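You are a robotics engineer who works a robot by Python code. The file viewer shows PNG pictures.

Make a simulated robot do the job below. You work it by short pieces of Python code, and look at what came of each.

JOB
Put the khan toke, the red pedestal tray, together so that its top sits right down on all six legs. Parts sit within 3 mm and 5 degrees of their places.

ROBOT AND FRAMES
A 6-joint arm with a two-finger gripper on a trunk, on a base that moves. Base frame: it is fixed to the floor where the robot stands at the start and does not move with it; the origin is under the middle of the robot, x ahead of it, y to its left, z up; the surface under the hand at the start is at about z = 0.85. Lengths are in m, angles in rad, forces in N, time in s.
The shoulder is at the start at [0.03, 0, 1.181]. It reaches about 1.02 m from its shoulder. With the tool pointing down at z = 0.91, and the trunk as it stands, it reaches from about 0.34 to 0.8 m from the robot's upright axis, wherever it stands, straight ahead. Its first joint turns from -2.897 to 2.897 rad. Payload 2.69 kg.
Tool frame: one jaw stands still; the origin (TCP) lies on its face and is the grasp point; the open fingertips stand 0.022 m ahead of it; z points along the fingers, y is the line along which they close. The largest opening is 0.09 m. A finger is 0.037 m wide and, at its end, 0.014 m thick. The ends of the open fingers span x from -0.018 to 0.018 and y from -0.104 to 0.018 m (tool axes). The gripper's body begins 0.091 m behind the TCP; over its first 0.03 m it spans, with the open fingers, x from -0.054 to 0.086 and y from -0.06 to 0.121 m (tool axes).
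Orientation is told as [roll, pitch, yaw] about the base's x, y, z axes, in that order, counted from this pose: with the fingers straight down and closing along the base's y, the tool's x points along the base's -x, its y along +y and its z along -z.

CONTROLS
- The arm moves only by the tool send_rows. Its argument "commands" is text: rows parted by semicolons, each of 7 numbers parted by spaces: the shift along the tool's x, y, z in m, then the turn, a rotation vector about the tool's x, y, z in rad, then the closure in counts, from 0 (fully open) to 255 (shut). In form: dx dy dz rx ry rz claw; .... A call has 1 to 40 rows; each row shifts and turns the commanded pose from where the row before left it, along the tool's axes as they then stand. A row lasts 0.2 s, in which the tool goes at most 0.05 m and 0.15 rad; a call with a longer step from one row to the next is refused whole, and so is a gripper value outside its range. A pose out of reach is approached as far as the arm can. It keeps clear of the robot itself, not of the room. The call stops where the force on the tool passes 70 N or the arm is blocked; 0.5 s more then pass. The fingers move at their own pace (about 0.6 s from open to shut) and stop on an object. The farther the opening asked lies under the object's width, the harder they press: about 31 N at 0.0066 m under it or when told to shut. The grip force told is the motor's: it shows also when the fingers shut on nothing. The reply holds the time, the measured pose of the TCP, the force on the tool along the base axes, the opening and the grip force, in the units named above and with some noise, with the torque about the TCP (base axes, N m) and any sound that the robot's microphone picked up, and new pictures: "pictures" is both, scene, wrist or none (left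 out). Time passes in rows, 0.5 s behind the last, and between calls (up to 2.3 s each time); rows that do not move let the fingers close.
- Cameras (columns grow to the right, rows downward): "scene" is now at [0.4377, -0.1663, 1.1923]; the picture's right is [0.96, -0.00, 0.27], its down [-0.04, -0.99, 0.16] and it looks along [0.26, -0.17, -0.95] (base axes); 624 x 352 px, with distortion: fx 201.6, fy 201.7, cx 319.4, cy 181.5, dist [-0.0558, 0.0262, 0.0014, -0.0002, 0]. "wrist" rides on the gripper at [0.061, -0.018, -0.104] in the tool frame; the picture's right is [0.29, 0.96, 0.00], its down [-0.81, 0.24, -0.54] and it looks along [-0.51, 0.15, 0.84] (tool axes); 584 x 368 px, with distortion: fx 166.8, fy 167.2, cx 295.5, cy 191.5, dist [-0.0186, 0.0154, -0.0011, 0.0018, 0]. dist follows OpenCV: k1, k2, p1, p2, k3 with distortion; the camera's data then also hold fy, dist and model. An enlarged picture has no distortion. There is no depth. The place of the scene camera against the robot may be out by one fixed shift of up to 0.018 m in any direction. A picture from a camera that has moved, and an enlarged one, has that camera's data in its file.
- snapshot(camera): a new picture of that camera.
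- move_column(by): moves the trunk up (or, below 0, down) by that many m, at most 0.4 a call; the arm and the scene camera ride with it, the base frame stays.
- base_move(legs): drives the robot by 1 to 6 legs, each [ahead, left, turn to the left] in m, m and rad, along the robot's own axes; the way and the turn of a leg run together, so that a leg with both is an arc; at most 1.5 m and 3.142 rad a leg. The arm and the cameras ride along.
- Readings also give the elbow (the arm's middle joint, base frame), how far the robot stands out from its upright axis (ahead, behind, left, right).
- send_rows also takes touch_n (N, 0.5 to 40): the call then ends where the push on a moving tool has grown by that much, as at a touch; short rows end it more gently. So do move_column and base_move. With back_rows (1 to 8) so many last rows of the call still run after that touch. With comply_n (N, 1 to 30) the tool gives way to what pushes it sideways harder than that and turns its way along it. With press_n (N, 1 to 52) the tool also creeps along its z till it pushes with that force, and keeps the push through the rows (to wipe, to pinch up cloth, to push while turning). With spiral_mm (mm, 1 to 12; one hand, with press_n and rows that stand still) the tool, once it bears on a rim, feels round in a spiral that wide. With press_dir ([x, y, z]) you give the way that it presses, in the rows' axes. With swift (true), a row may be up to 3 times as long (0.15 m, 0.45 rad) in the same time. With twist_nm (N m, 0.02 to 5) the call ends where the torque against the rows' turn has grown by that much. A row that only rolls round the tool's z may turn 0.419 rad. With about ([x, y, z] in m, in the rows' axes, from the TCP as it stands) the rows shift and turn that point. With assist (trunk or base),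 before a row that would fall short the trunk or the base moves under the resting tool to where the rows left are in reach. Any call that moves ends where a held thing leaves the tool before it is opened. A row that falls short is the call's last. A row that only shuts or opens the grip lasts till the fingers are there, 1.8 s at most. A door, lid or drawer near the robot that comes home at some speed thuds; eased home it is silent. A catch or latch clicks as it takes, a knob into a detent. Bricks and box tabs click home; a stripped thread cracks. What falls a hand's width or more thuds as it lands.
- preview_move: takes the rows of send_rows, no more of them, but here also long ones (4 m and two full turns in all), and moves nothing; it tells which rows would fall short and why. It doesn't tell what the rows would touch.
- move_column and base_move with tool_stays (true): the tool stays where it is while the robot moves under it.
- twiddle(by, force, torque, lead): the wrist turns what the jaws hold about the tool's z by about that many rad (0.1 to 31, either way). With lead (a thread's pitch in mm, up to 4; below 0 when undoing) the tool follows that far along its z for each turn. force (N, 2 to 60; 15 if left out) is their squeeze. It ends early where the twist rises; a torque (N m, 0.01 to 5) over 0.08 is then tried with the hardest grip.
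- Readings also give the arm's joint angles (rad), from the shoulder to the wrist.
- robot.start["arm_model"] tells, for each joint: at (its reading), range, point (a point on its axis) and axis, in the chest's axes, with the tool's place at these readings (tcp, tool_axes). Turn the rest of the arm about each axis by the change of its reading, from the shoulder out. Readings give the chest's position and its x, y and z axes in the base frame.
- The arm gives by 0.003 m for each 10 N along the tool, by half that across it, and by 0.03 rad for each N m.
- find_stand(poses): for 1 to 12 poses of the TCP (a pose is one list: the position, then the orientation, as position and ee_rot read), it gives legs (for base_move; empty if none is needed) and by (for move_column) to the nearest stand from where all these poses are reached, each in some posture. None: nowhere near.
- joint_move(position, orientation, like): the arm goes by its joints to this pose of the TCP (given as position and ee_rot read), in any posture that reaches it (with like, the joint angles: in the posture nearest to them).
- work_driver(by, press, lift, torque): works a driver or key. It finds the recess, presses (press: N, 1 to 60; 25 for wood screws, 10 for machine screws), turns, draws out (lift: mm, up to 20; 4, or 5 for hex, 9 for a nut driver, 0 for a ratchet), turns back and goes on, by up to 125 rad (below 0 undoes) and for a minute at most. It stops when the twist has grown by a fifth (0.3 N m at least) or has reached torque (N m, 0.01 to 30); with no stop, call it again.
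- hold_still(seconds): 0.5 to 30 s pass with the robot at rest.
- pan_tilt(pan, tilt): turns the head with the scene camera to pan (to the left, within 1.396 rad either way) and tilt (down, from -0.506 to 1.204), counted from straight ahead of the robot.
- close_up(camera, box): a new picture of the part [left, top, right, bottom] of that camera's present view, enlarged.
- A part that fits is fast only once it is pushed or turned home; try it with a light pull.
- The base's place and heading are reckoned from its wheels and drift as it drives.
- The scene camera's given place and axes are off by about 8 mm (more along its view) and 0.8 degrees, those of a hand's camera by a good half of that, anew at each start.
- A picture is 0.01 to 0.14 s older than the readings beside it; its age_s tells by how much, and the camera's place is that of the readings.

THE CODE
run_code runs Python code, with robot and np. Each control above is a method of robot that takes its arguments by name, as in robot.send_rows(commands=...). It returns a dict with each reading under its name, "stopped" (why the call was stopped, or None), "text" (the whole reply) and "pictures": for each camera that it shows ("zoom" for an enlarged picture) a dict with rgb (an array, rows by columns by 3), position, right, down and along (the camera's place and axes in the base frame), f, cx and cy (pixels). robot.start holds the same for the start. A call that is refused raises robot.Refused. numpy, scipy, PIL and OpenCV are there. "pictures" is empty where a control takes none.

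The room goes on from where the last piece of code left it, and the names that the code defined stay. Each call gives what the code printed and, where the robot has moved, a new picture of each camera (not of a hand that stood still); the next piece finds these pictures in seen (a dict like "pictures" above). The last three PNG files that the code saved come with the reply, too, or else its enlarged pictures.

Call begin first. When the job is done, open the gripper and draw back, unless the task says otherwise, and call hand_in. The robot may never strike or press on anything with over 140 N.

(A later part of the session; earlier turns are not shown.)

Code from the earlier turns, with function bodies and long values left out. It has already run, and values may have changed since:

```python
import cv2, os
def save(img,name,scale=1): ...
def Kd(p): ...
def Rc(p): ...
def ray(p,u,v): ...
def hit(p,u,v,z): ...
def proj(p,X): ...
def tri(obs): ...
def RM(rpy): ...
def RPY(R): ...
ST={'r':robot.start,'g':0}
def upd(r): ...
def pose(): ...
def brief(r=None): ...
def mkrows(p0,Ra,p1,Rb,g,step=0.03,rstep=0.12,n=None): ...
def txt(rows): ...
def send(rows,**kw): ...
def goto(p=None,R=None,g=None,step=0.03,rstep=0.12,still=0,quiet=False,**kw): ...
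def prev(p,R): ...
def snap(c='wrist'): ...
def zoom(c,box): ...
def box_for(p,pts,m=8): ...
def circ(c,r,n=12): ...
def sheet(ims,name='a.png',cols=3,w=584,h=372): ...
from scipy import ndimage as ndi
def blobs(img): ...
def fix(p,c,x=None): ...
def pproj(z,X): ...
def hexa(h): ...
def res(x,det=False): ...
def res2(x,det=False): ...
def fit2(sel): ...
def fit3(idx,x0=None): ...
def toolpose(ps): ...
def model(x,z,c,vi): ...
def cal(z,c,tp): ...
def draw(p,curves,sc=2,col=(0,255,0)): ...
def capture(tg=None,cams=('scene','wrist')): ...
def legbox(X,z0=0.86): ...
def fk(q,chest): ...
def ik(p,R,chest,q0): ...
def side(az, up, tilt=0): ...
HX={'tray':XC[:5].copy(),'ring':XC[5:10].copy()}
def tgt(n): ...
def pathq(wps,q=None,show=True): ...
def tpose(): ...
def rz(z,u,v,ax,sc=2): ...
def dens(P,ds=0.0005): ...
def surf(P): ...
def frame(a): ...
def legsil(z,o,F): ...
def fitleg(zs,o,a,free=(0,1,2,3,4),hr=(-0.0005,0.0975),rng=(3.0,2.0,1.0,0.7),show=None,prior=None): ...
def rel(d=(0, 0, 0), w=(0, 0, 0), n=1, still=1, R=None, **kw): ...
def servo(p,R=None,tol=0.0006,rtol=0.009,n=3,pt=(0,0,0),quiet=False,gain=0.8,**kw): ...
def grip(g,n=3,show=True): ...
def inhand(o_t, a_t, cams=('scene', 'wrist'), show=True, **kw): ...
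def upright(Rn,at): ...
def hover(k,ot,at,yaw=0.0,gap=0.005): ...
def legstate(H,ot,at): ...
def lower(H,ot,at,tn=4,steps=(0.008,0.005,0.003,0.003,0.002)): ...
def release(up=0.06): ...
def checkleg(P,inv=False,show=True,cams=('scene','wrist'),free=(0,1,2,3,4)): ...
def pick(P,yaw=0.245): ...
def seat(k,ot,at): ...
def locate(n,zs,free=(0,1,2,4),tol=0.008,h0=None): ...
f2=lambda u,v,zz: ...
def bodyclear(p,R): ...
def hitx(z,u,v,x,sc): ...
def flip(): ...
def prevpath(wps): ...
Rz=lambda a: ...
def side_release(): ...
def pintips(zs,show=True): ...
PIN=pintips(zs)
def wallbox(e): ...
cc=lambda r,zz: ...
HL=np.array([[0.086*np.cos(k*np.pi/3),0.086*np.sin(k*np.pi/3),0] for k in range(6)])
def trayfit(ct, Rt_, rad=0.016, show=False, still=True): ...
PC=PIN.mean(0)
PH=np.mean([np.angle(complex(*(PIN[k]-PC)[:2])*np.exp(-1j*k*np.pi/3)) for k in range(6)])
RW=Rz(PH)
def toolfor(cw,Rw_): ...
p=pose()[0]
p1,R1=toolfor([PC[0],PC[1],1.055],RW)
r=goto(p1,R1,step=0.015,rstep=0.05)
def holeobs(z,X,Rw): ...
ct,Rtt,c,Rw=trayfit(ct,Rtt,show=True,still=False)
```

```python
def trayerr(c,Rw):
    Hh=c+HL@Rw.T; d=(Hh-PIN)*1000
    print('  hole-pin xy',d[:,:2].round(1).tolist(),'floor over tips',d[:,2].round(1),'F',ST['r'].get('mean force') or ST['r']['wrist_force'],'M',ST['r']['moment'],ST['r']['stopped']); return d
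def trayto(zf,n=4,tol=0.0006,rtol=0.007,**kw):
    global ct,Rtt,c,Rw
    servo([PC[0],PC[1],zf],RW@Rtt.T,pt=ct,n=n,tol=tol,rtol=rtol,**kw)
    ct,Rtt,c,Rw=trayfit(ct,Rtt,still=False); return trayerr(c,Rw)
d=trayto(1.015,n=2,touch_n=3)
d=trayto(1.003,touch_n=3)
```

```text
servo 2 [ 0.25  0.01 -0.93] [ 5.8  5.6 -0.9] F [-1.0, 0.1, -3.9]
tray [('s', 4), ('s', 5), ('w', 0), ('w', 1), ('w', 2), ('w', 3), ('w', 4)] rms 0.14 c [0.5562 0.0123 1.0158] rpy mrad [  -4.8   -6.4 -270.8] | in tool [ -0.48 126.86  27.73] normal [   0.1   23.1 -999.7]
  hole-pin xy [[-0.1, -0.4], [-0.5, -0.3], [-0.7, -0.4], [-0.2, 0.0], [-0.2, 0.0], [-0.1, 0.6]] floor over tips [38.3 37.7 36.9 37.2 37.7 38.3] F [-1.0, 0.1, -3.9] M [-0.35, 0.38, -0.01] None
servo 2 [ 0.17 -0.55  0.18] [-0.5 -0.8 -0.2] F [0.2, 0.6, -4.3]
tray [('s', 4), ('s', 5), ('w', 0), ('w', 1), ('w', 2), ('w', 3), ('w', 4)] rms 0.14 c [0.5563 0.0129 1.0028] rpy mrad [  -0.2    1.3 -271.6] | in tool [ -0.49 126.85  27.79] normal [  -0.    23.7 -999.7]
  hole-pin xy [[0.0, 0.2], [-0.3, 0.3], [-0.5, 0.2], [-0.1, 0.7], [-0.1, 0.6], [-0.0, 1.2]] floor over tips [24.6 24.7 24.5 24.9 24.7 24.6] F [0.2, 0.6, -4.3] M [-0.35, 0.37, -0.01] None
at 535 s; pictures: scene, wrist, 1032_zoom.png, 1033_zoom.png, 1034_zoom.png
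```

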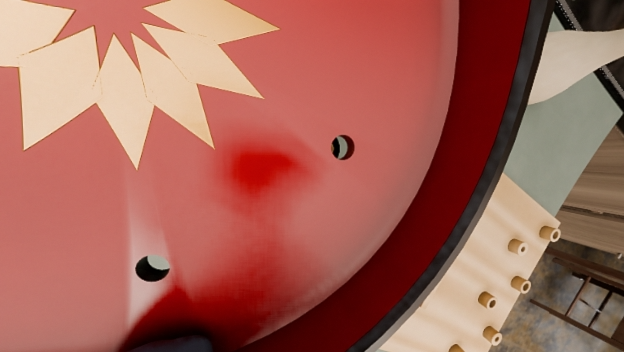

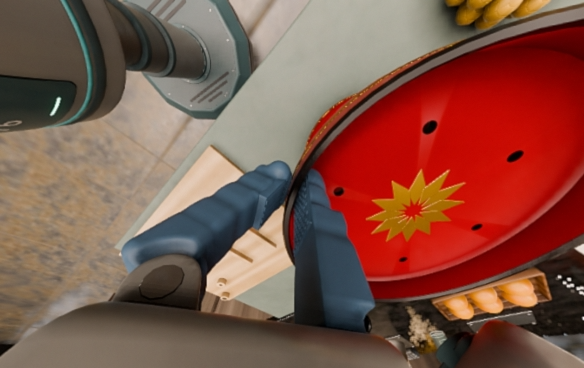

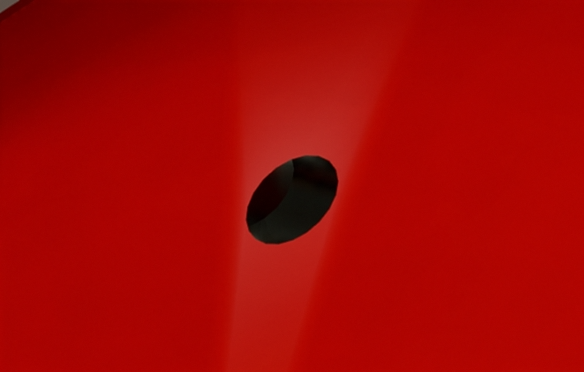

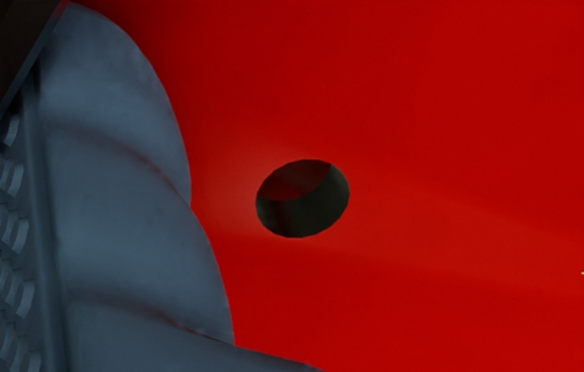

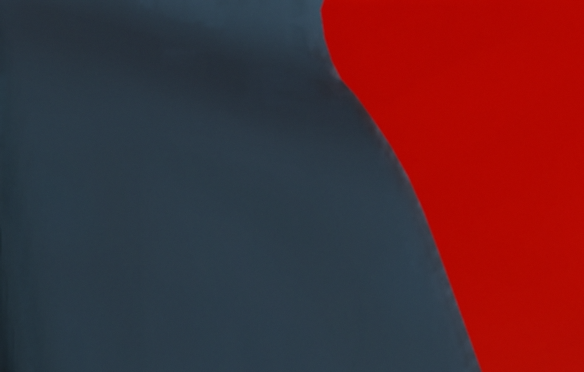

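```python
def tstep(dz,corr=0.6,tn=3):
    global ct,Rtt,c,Rw
    e=(PC-c)[:2]*corr
    r=rel([e[0],e[1],-dz],n=max(2,int(dz/0.001)),still=4,touch_n=tn)
    ct,Rtt,c,Rw=trayfit(ct,Rtt,still=False); d=trayerr(c,Rw); return r
for dz in (0.006,0.005,0.003,0.003,0.003,0.003):
    r=tstep(dz)
    if r['stopped'] or r['mean force'][2]>-2.8: break
ct,Rtt,c,Rw=trayfit(ct,Rtt,still=False,show=True)
```

```text
tray [('s', 4), ('s', 5), ('w', 0), ('w', 1), ('w', 2), ('w', 3), ('w', 4)] rms 0.14 c [0.5567 0.0125 0.997 ] rpy mrad [  -0.7    1.7 -271.9] | in tool [ -0.49 126.86  27.88] normal [   0.2   24.3 -999.7]
  hole-pin xy [[0.4, -0.3], [0.1, -0.2], [-0.1, -0.3], [0.3, 0.3], [0.2, 0.2], [0.4, 0.7]] floor over tips [18.8 18.8 18.7 19.1 18.9 18.8] F [-0.02, -0.12, -3.95] M [-0.36, 0.36, 0.0] None
tray [('s', 4), ('s', 5), ('w', 0), ('w', 1), ('w', 2), ('w', 3), ('w', 4)] rms 0.14 c [0.5567 0.0123 0.9916] rpy mrad [  -1.     2.2 -271.8] | in tool [ -0.49 126.83  27.95] normal [  -0.    24.7 -999.7]
  hole-pin xy [[0.4, -0.4], [0.1, -0.3], [-0.1, -0.4], [0.3, 0.1], [0.2, 0.1], [0.4, 0.6]] floor over tips [13.4 13.4 13.4 13.8 13.6 13.4] F [0.18, 0.13, -3.79] M [-0.36, 0.38, 0.0] None
tray [('s', 4), ('s', 5), ('w', 0), ('w', 1), ('w', 2), ('w', 3), ('w', 4)] rms 0.11 c [0.5567 0.0124 0.9888] rpy mrad [  -2.6    2.4 -272. ] | in tool [ -0.45 126.74  27.88] normal [   0.6   26.2 -999.7]
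  hole-pin xy [[0.4, -0.4], [0.1, -0.3], [-0.1, -0.3], [0.3, 0.2], [0.2, 0.1], [0.3, 0.7]] floor over tips [10.5 10.5 10.4 11.  10.9 10.7] F [-0.18, -0.16, -3.84] M [-0.35, 0.36, 0.02] None
tray [('s', 4), ('s', 5), ('w', 0), ('w', 1), ('w', 2), ('w', 3), ('w', 4)] rms 0.11 c [0.5563 0.012  0.9859] rpy mrad [  -2.6    2.5 -272. ] | in tool [ -0.44 126.72  27.94] normal [   0.4   26.3 -999.7]
  hole-pin xy [[-0.0, -0.8], [-0.3, -0.7], [-0.5, -0.7], [-0.1, -0.2], [-0.2, -0.3], [-0.1, 0.3]] floor over tips [7.6 7.6 7.6 8.1 8.1 7.8] F [-0.11, 0.03, -4.04] M [-0.34, 0.36, -0.04] None
tray [('s', 4), ('s', 5), ('w', 0), ('w', 1), ('w', 2), ('w', 3), ('w', 4)] rms 0.11 c [0.5565 0.0121 0.9822] rpy mrad [  -2.8    2.5 -271.9] | in tool [ -0.45 126.72  28.01] normal [   0.5   26.5 -999.6]
  hole-pin xy [[0.2, -0.7], [-0.1, -0.6], [-0.3, -0.6], [0.1, -0.1], [0.0, -0.2], [0.1, 0.4]] floor over tips [4.  3.9 3.9 4.4 4.4 4.2] F [0.02, 0.4, -3.88] M [-0.34, 0.34, 0.0] None
tray [('s', 4), ('s', 5), ('w', 0), ('w', 1), ('w', 2), ('w', 3), ('w', 4)] rms 0.11 c [0.5566 0.0122 0.9794] rpy mrad [  -3.4    3.  -272. ] | in tool [ -0.44 126.69  28.04] normal [   0.5   27.2 -999.6]
  hole-pin xy [[0.3, -0.6], [-0.1, -0.5], [-0.2, -0.6], [0.2, -0.0], [0.1, -0.1], [0.2, 0.4]] floor over tips [1.1 1.  1.  1.6 1.6 1.4] F [-0.23, -0.03, -3.95] M [-0.35, 0.36, 0.02] None
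tray [('s', 4), ('s', 5), ('w', 0), ('w', 1), ('w', 2), ('w', 3), ('w', 4)] rms 0.12 c [0.5566 0.0122 0.9794] rpy mrad [  -3.5    3.1 -272. ] | in tool [ -0.45 126.7   28.05] normal [   0.4   27.4 -999.6]
at 546 s; pictures: scene, wrist, b.png
```

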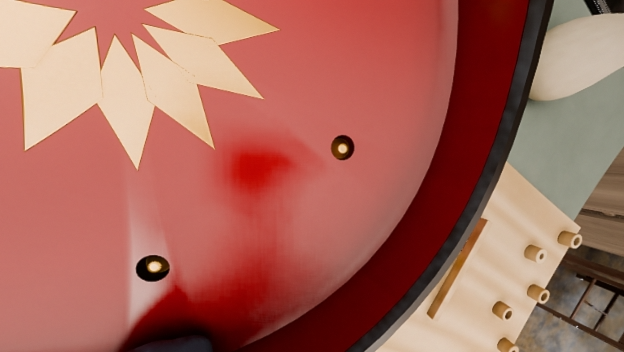

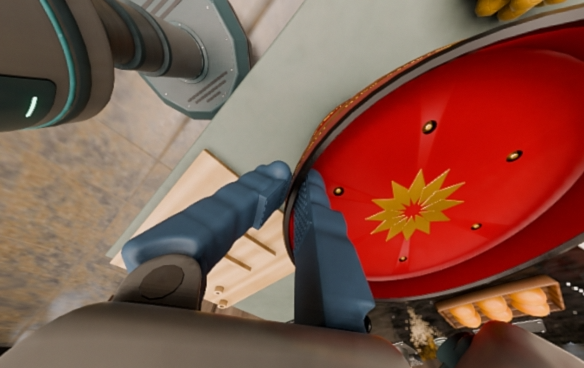

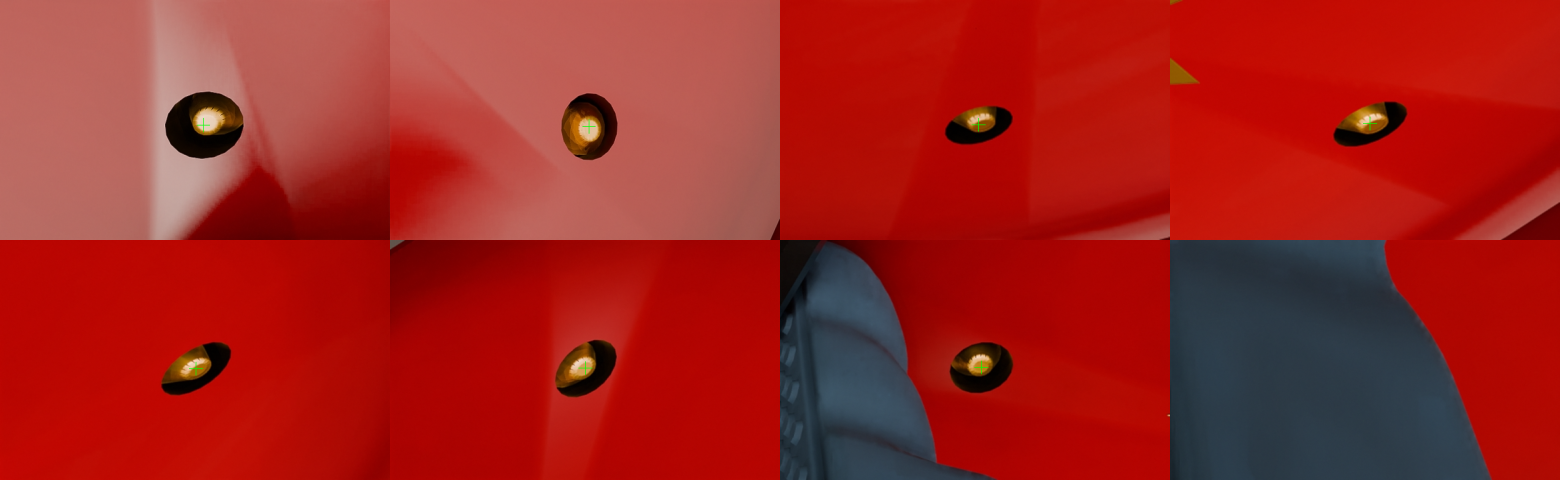

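```python
for dz in (0.0015,0.0015,0.0015,0.0015,0.001,0.001):
    r=tstep(dz,corr=0.3,tn=4)
    if r['stopped'] or r['mean force'][2]>-0.8: break
r=upd(robot.hold_still(seconds=1)); print(r.get('mean force'),r['moment'])
```

```text
tray [('s', 4), ('s', 5), ('w', 0), ('w', 1), ('w', 2), ('w', 3), ('w', 4)] rms 0.12 c [0.5566 0.0121 0.978 ] rpy mrad [  -3.8    3.  -271.8] | in tool [ -0.44 126.69  28.08] normal [   0.6   27.6 -999.6]
  hole-pin xy [[0.3, -0.7], [-0.1, -0.6], [-0.2, -0.7], [0.2, -0.1], [0.1, -0.2], [0.2, 0.3]] floor over tips [-0.4 -0.4 -0.4  0.2  0.2 -0. ] F [0.26, -0.03, -4.29] M [-0.3, 0.37, 0.01] None
tray [('s', 4), ('s', 5), ('w', 0), ('w', 1), ('w', 2), ('w', 3), ('w', 4)] rms 0.12 c [0.5565 0.0122 0.9761] rpy mrad [  -4.1    3.2 -271.9] | in tool [ -0.44 126.69  28.11] normal [   0.7   27.9 -999.6]
  hole-pin xy [[0.3, -0.6], [-0.1, -0.5], [-0.2, -0.6], [0.2, -0.0], [0.1, -0.1], [0.2, 0.4]] floor over tips [-2.2 -2.3 -2.3 -1.6 -1.6 -1.8] F [-0.5, -0.06, -3.83] M [-0.35, 0.37, 0.01] None
tray [('s', 4), ('s', 5), ('w', 0), ('w', 1), ('w', 2), ('w', 3), ('w', 4)] rms 0.12 c [0.5566 0.0121 0.9756] rpy mrad [  -3.5    2.2 -271.8] | in tool [ -0.43 126.69  28.09] normal [   1.2   28.  -999.6]
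  hole-pin xy [[0.3, -0.6], [-0.0, -0.5], [-0.2, -0.6], [0.2, -0.1], [0.1, -0.1], [0.3, 0.4]] floor over tips [-2.7 -2.8 -2.8 -2.2 -2.2 -2.4] F [-0.14, -0.14, -3.68] M [-0.31, 0.37, -0.01] None
tray [('s', 4), ('s', 5), ('w', 0), ('w', 1), ('w', 2), ('w', 3), ('w', 4)] rms 0.13 c [0.5568 0.0123 0.9753] rpy mrad [   0.1    0.  -271.8] | in tool [ -0.45 126.71  27.98] normal [   0.9   26.9 -999.6]
  hole-pin xy [[0.5, -0.5], [0.2, -0.4], [0.0, -0.5], [0.4, 0.1], [0.3, 0.0], [0.5, 0.5]] floor over tips [-2.8 -2.7 -3.  -2.7 -2.9 -2.9] F [0.02, 0.23, -0.75] M [-0.32, 0.25, 0.03] None
[-0.04, 0.27, -0.66] [-0.22, 0.26, 0.0]
at 553 s; pictures: scene, wrist, 1154_zoom.png, 1155_zoom.png, 1156_zoom.png
```

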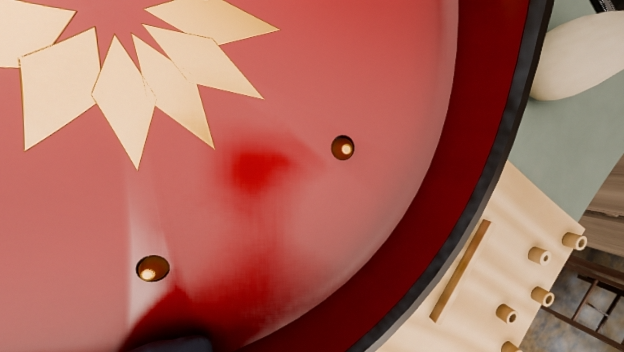

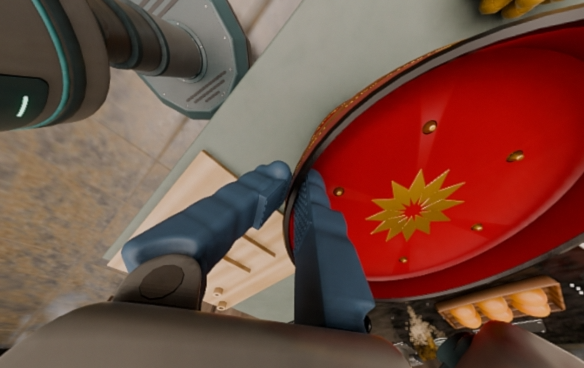

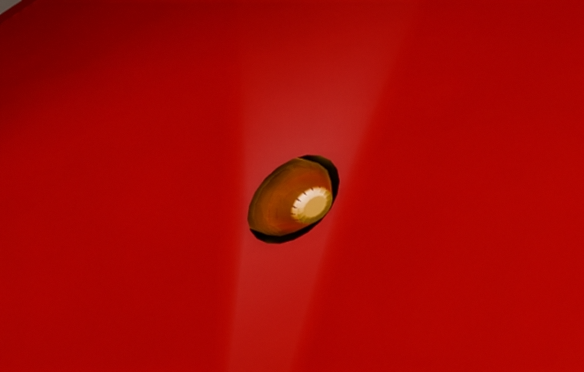

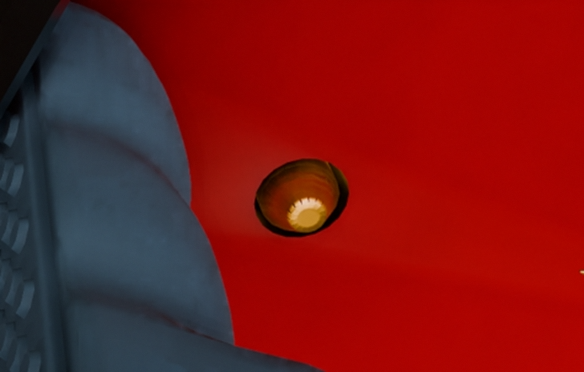

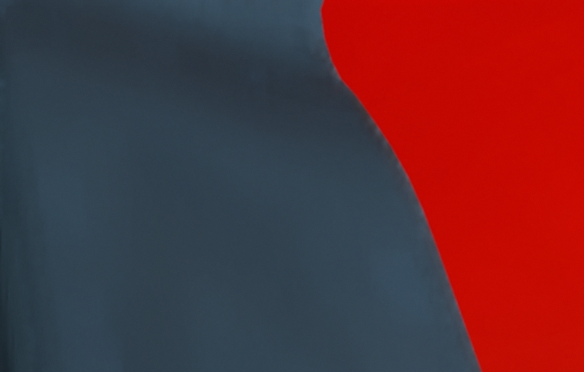

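```python
for g in (240,232,222,200,175): grip(g,2)
Ra=pose()[1]
r=rel(Ra[:,1]*0.006+[0,0,0.001],n=3,still=2,touch_n=3); brief()
r=rel([0,0,0.045],n=9,touch_n=2.5); brief()
assert not r['stopped']
rel([0,0,0.06],n=3)
p0,Ra=tpose(); ct,Rtt,c,Rw=trayfit(Ra.T@(c-p0),Ra.T@Rw,show=True); d=trayerr(c,Rw)
```

```text
g 240 open 0.0091 ff 18.6 F [0.5, -0.1, -2.2] M [-0.25, 0.24, 0.02] None
g 232 open 0.0093 ff 3.6 F [-0.7, -1.4, 1.6] M [-0.04, 0.06, -0.04] None
g 222 open 0.0116 ff 0.1 F [0.0, 0.5, -0.1] M [0.01, -0.01, -0.02] None
g 200 open 0.0193 ff 0.1 F [-0.7, 0.0, -0.4] M [0.01, -0.01, 0.01] None
g 175 open 0.0284 ff 0.1 F [-0.6, 0.1, 0.7] M [0.0, 0.02, -0.03] None
t 558.7 pos [0.4705, -0.0716, 1.0003] rot [0.019, 0.001, -0.794] F [0.5, -0.2, -0.2] M [0.0, 0.01, -0.06] open 0.0284 ff 0.2 q [-0.749, 0.485, 0.0, 2.04, 0.002, 0.597, 1.543] STOP None []
t 561.1 pos [0.4705, -0.0732, 1.0451] rot [0.019, 0.001, -0.794] F [-0.3, -0.1, -1.1] M [0.0, 0.01, -0.01] open 0.0284 ff 0.0 q [-0.749, 0.403, 0.0, 2.016, 0.002, 0.702, 1.543] STOP None []
tray [('s', 0), ('s', 2), ('s', 3), ('s', 4), ('s', 5), ('w', 0), ('w', 1), ('w', 2), ('w', 3), ('w', 4)] rms 0.17 c [0.5573 0.0126 0.9753] rpy mrad [  -1.4   -0.6 -272.5] | in tool [ -0.57 118.63 131.68] normal [   1.8   20.  -999.8]
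  hole-pin xy [[1.0, -0.2], [0.7, -0.1], [0.6, -0.1], [0.9, 0.5], [0.8, 0.4], [0.9, 0.9]] floor over tips [-2.7 -2.8 -3.1 -2.8 -2.8 -2.7] F [0.29, 0.0, -0.02] M [0.0, 0.0, 0.0] None
at 563 s; pictures: scene, wrist, b.png
```

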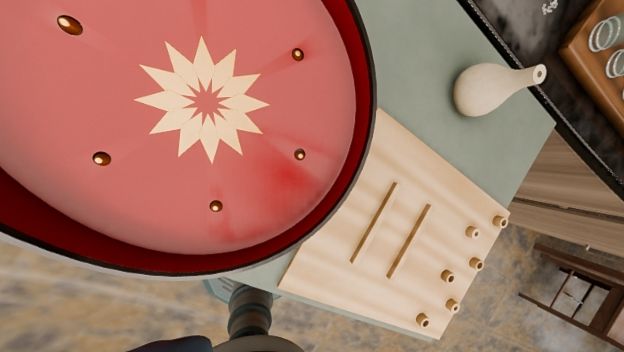

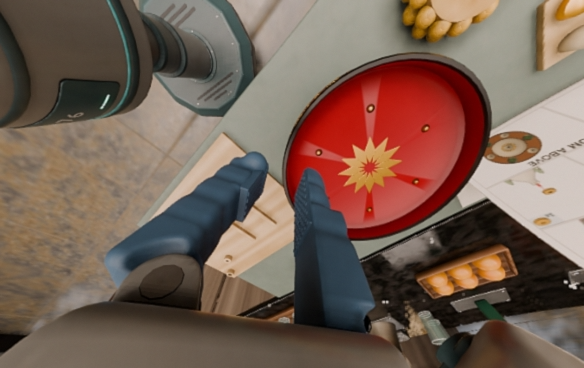

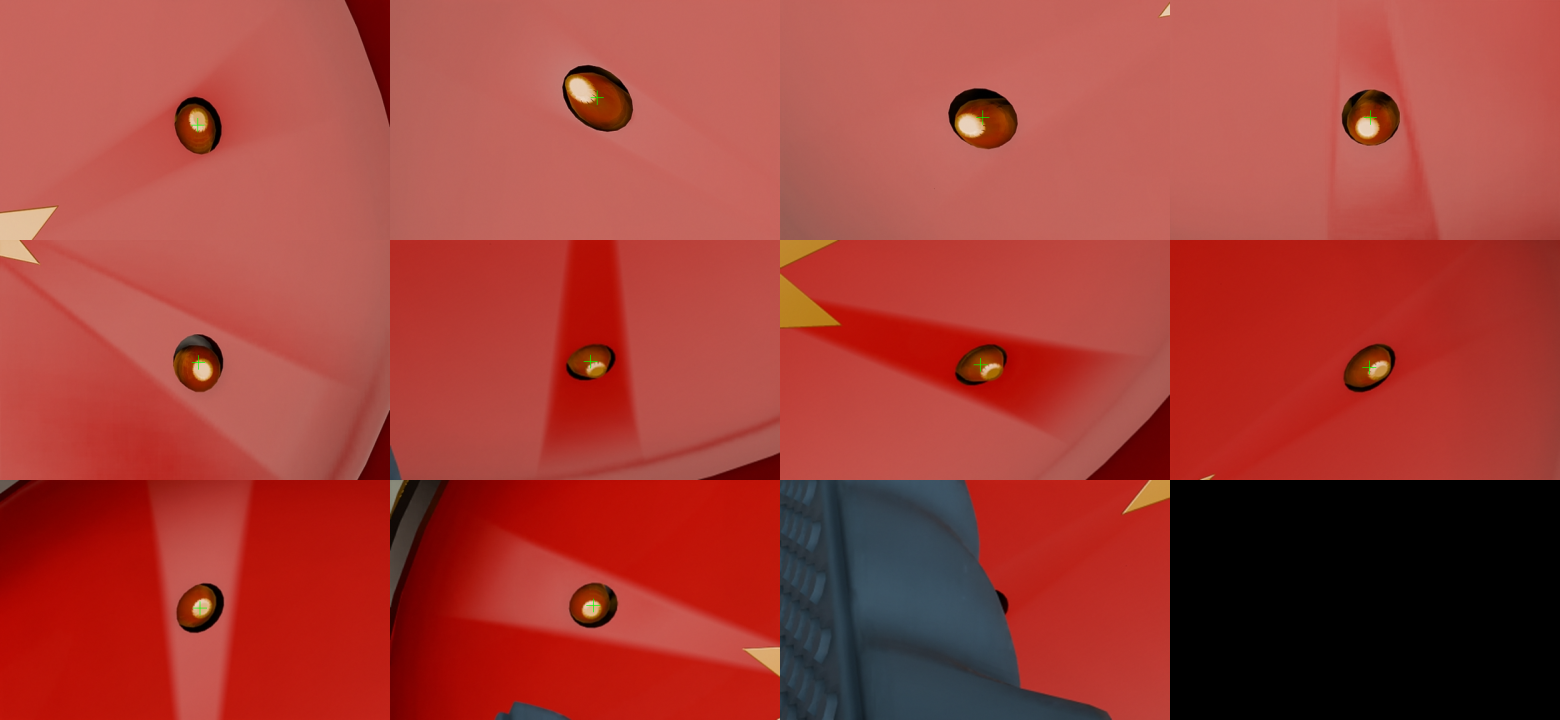

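```python
p=pose()[0]
W=[([p[0],p[1],1.14],[0,0,-0.8]),([0.56,-0.45,1.14],[0,0,-1.2]),([0.56,-0.5,1.14],[0,0,1.1-np.pi]),([0.56,-0.5,1.12],side(1.1,1)),([0.53,-0.3,1.08],side(1.35,1)),([0.50,-0.27,0.985],side(1.35,1))]
q=pathq(W); r=prevpath(W)
if 'every row' in r['text']:
    for p,R in W:
        r=goto(p,R,quiet=True)
        if r['stopped']:break
    vf=capture({'all':circ([*PC[:2],0.85],0.12)+circ([*PC[:2],1.01],0.14)},cams=('scene',))
    save(np.rot90(vf['z'][('scene','all')]['rgb'],-1),'a.png',2.5)
    ims=[];ps=vf['full']['scene']
    for k in range(6):
        Hk=hexa(HX['ring'])[k]; z=cal(zoom('scene',box_for(ps,circ(Hk-[0,0,0.006],0.018)+circ(Hk+[0,0,0.108],0.018),2)),'scene',vf['tp']); ims.append(np.rot90(z['rgb'],-1))
    save(np.hstack(ims),'b.png',0.9)
```

```text
[ 0.472 -0.073  1.14 ] q [-0.74  0.28  0.    1.9   0.    0.96  1.54] err 0.0000 jump 0.06 elbow [ 0.23 -0.3   1.56] wrist [ 0.47 -0.07  1.38]
[ 0.56 -0.45  1.14] q [0.12 0.21 0.   2.01 0.   0.93 1.08] err 0.0000 jump 0.13 elbow [ 0.24 -0.41  1.57] wrist [ 0.56 -0.45  1.38]
[ 0.56 -0.5   1.14] q [0.23 0.22 0.   1.98 0.   0.94 1.81] err 0.0000 jump 0.18 elbow [ 0.24 -0.43  1.57] wrist [ 0.56 -0.5   1.38]
[ 0.56 -0.5   1.12] q [0.76 0.72 0.   2.08 1.3  1.66 0.33] err 0.0000 jump 0.30 elbow [ 0.33 -0.6   1.46] wrist [ 0.45 -0.71  1.12]
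[ 0.53 -0.3   1.08] q [0.36 0.76 0.   2.28 1.43 1.59 0.1 ] err 0.0000 jump 0.12 elbow [ 0.41 -0.51  1.45] wrist [ 0.48 -0.53  1.08]
[ 0.5   -0.27   0.985] q [ 0.31  1.02  0.    2.28  1.48  1.56 -0.16] err 0.0000 jump 0.13 elbow [ 0.47 -0.51  1.36] wrist [ 0.45 -0.5   0.99]
[1, 5, 9, 16, 19, 21] every row is in reach
Traceback (most recent call last):
  File "code69", line 13, in <module>
    Hk=hexa(HX['ring'])[k]; z=cal(zoom('scene',box_for(ps,circ(Hk-[0,0,0.006],0.018)+circ(Hk+[0,0,0.108],0.018),2)),'scene',vf['tp']); ims.append(np.rot90(z['rgb'],-1))
                                  ~~~~^^^^^^^^^^^^^^^^^^^^^^^^^^^^^^^^^^^^^^^^^^^^^^^^^^^^^^^^^^^^^^^^^^^^^^^^^^^^^
  File "code3", line 46, in zoom
    return robot.close_up(camera=c,box=[int(b) for b in box])['pictures']['zoom']
                                                        ^^^
TypeError: 'NoneType' object is not iterable
at 578 s; pictures: scene, wrist, a.png
```

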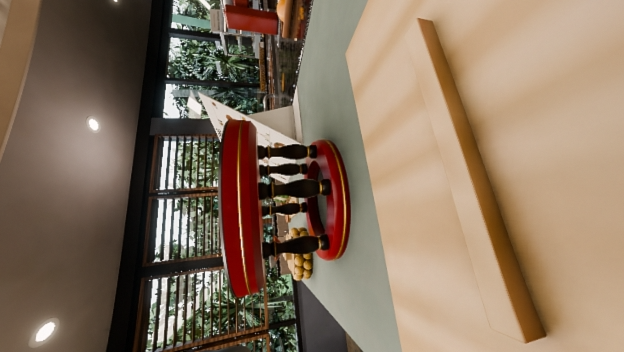

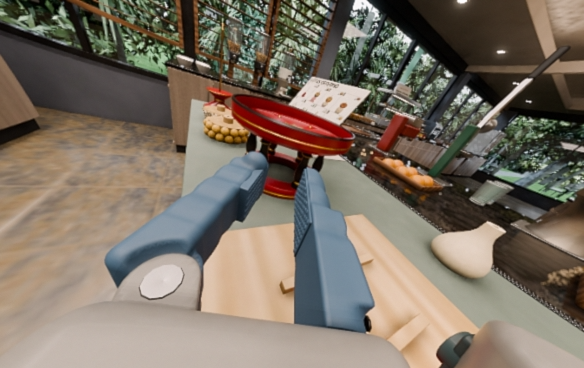

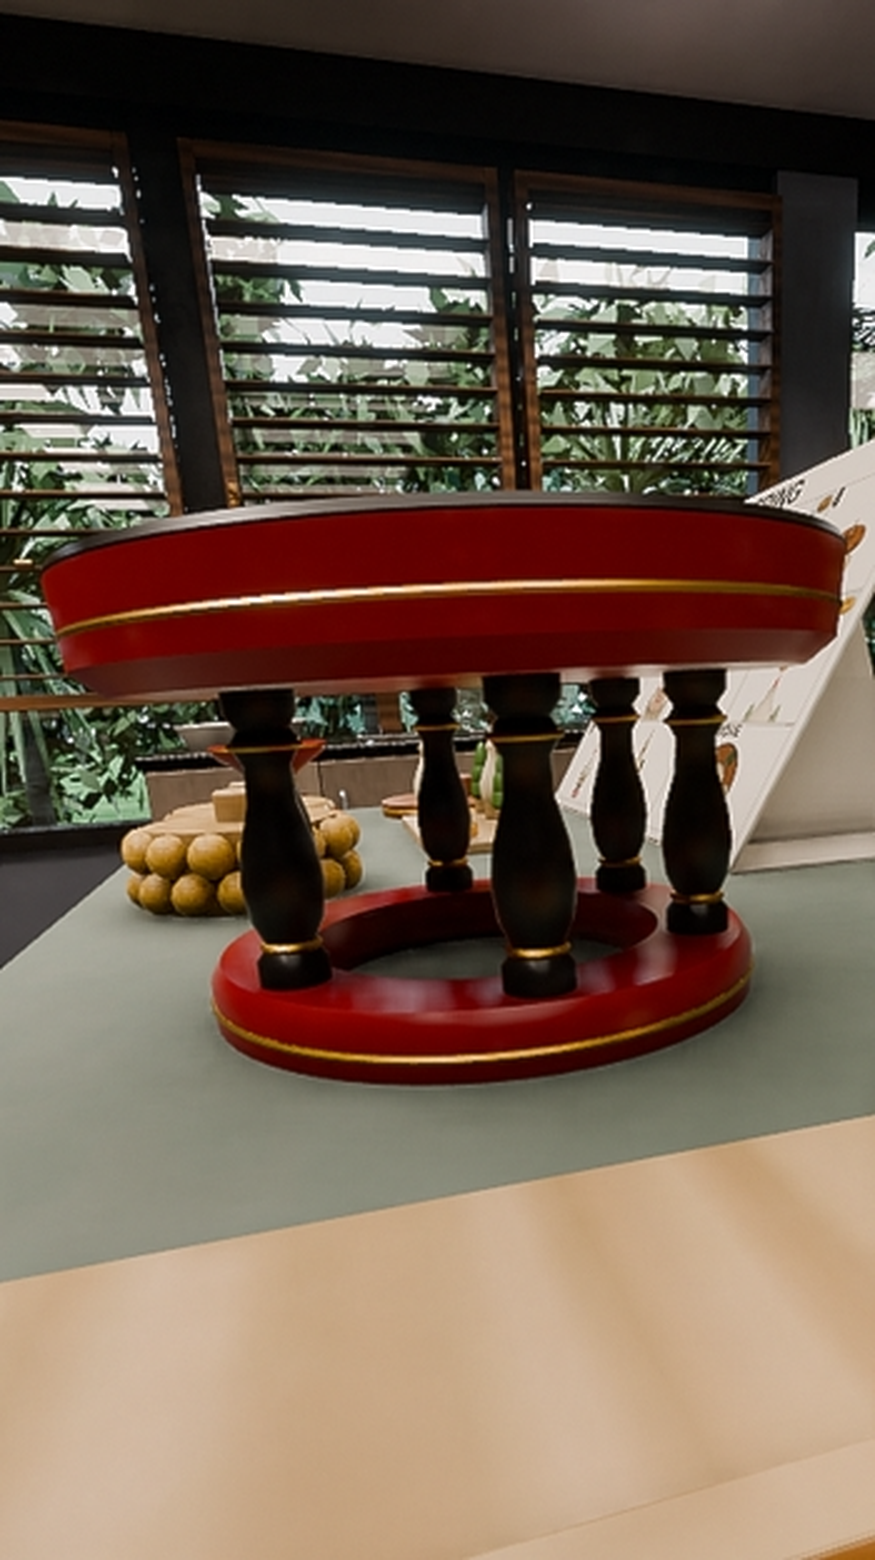

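```python
goto([0.565,-0.27,0.985],side(1.35,1),quiet=True)
vf=capture({'all':circ([*PC[:2],0.86],0.105)+circ([*PC[:2],0.98],0.105)},cams=('scene',))
save(np.rot90(vf['z'][('scene','all')]['rgb'],-1)[110:520],'a.png',3)
W=[([0.56,-0.33,1.12],side(1.3,1)),([0.56,-0.5,1.14],side(1.1,1)),([0.56,-0.5,1.17],[0,0,1.1-np.pi]),([0.5,-0.3,1.2],[0,0,-0.8]),([0.46,-0.22,1.2],[0,0,0])]
r=prevpath(W); assert 'every row' in r['text']
for p,R in W:
    r=goto(p,R,quiet=True); assert not r['stopped']
grip(0); upd(robot.hold_still(seconds=3)); brief()
p0,Ra=tpose(); ct,Rtt,c,Rw=trayfit(Ra.T@(c-p0),Ra.T@Rw,show=True); d=trayerr(c,Rw); print('tray centre - ring centre mm',(c-HX['ring'][:3])*1000)
```

```text
[2, 4, 11, 16, 20] every row is in reach
g 0 open 0.0896 ff 0.1 F [0.2, -1.1, 0.1] M [-0.02, 0.0, 0.02] None
t 595.1 pos [0.4609, -0.2199, 1.2004] rot [0.001, 0.002, 0.001] F [-0.6, 0.0, 0.1] M [0.04, 0.08, 0.04] open 0.0896 ff 0.0 q [-0.487, -0.005, 0.0, 2.087, 0.0, 1.059, 0.487] STOP None []
tray [('s', 0), ('s', 4), ('s', 5), ('w', 2), ('w', 3), ('w', 4), ('w', 5)] rms 0.15 c [0.5572 0.0125 0.9756] rpy mrad [  -1.     2.5 -272.6] | in tool [-98.53 231.85 223.77] normal [   -1.2    -0.1 -1000. ]
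  hole-pin xy [[0.9, -0.4], [0.6, -0.2], [0.5, -0.3], [0.8, 0.3], [0.7, 0.2], [0.8, 0.7]] floor over tips [-2.6 -2.5 -2.6 -2.2 -2.3 -2.5] F [-0.23, 0.17, 0.35] M [-0.02, -0.01, -0.02] None
tray centre - ring centre mm [  0.3814   0.2774 103.7071]
at 596 s; pictures: scene, wrist, a.png, b.png
```

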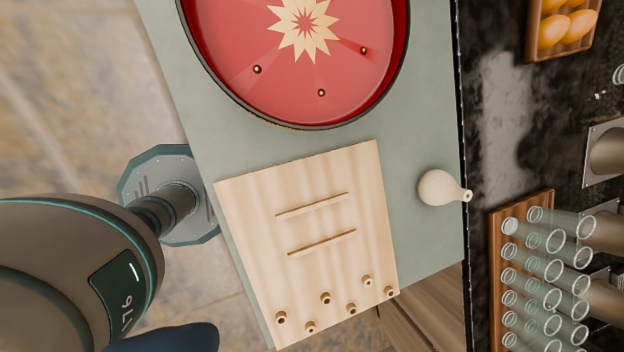

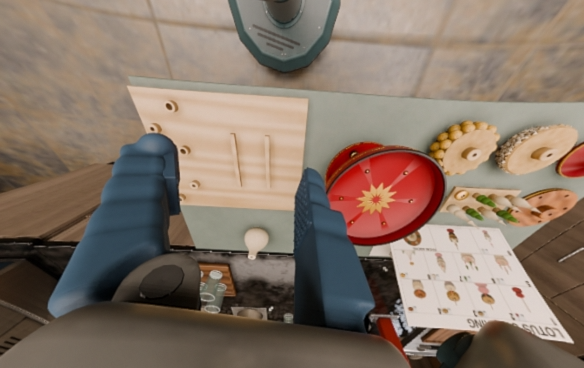

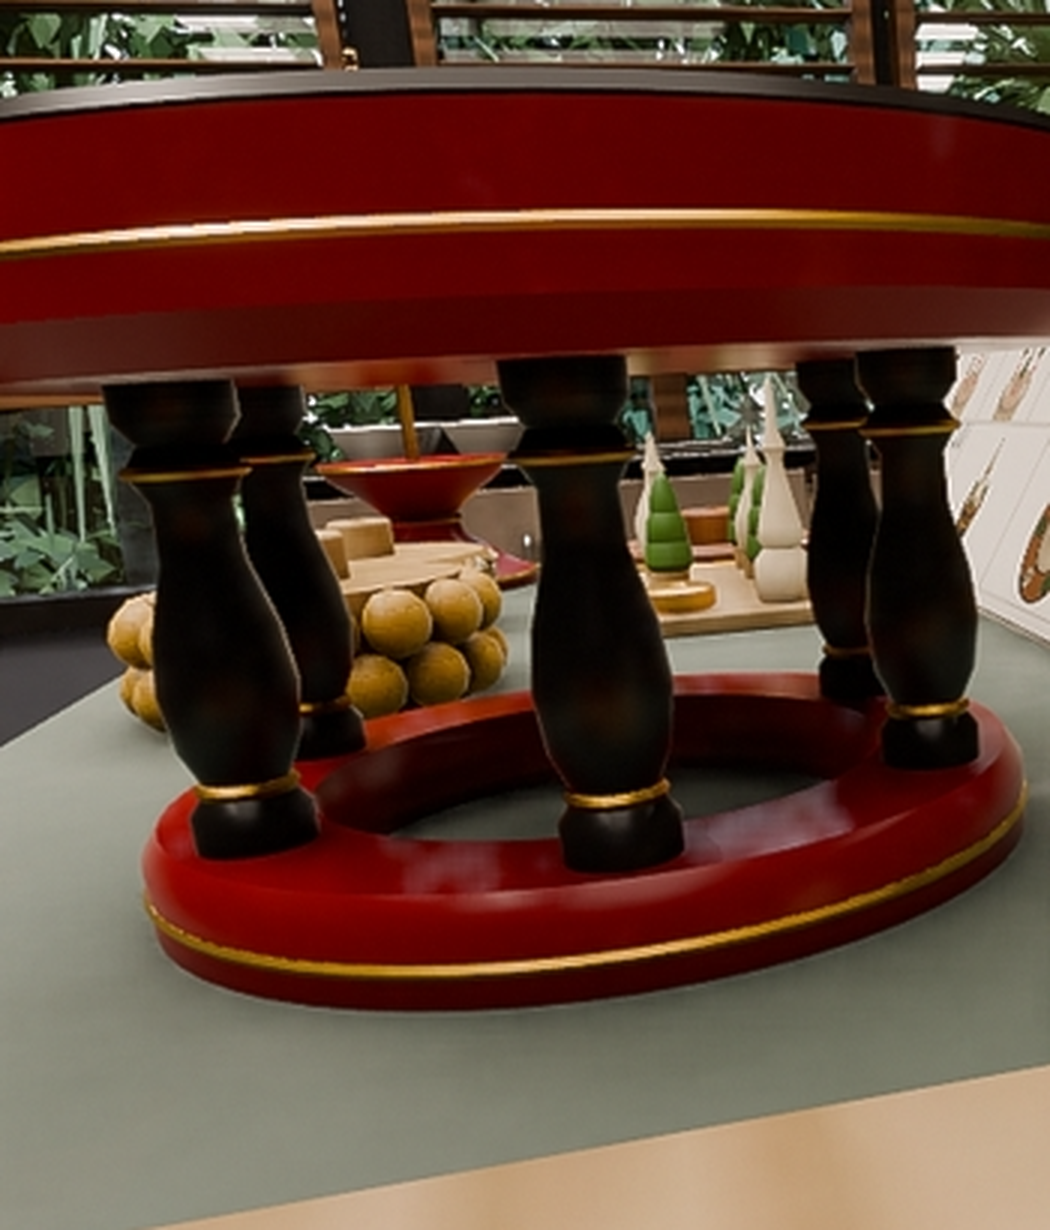

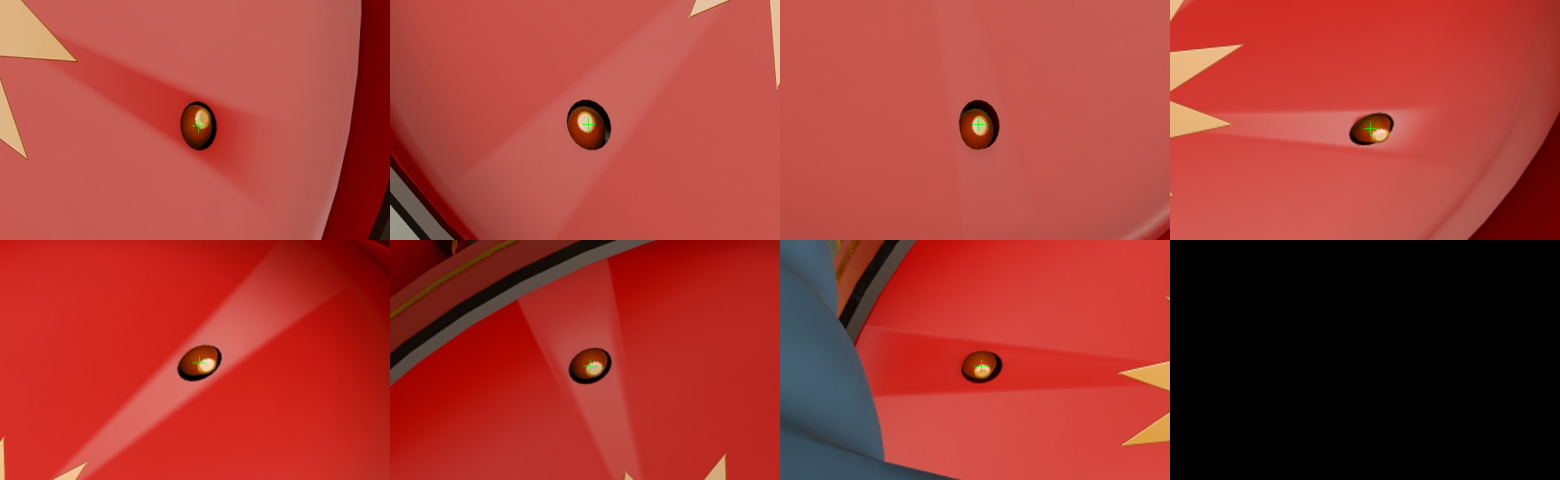

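Request:
hand_in()

```text
Handed in.
```

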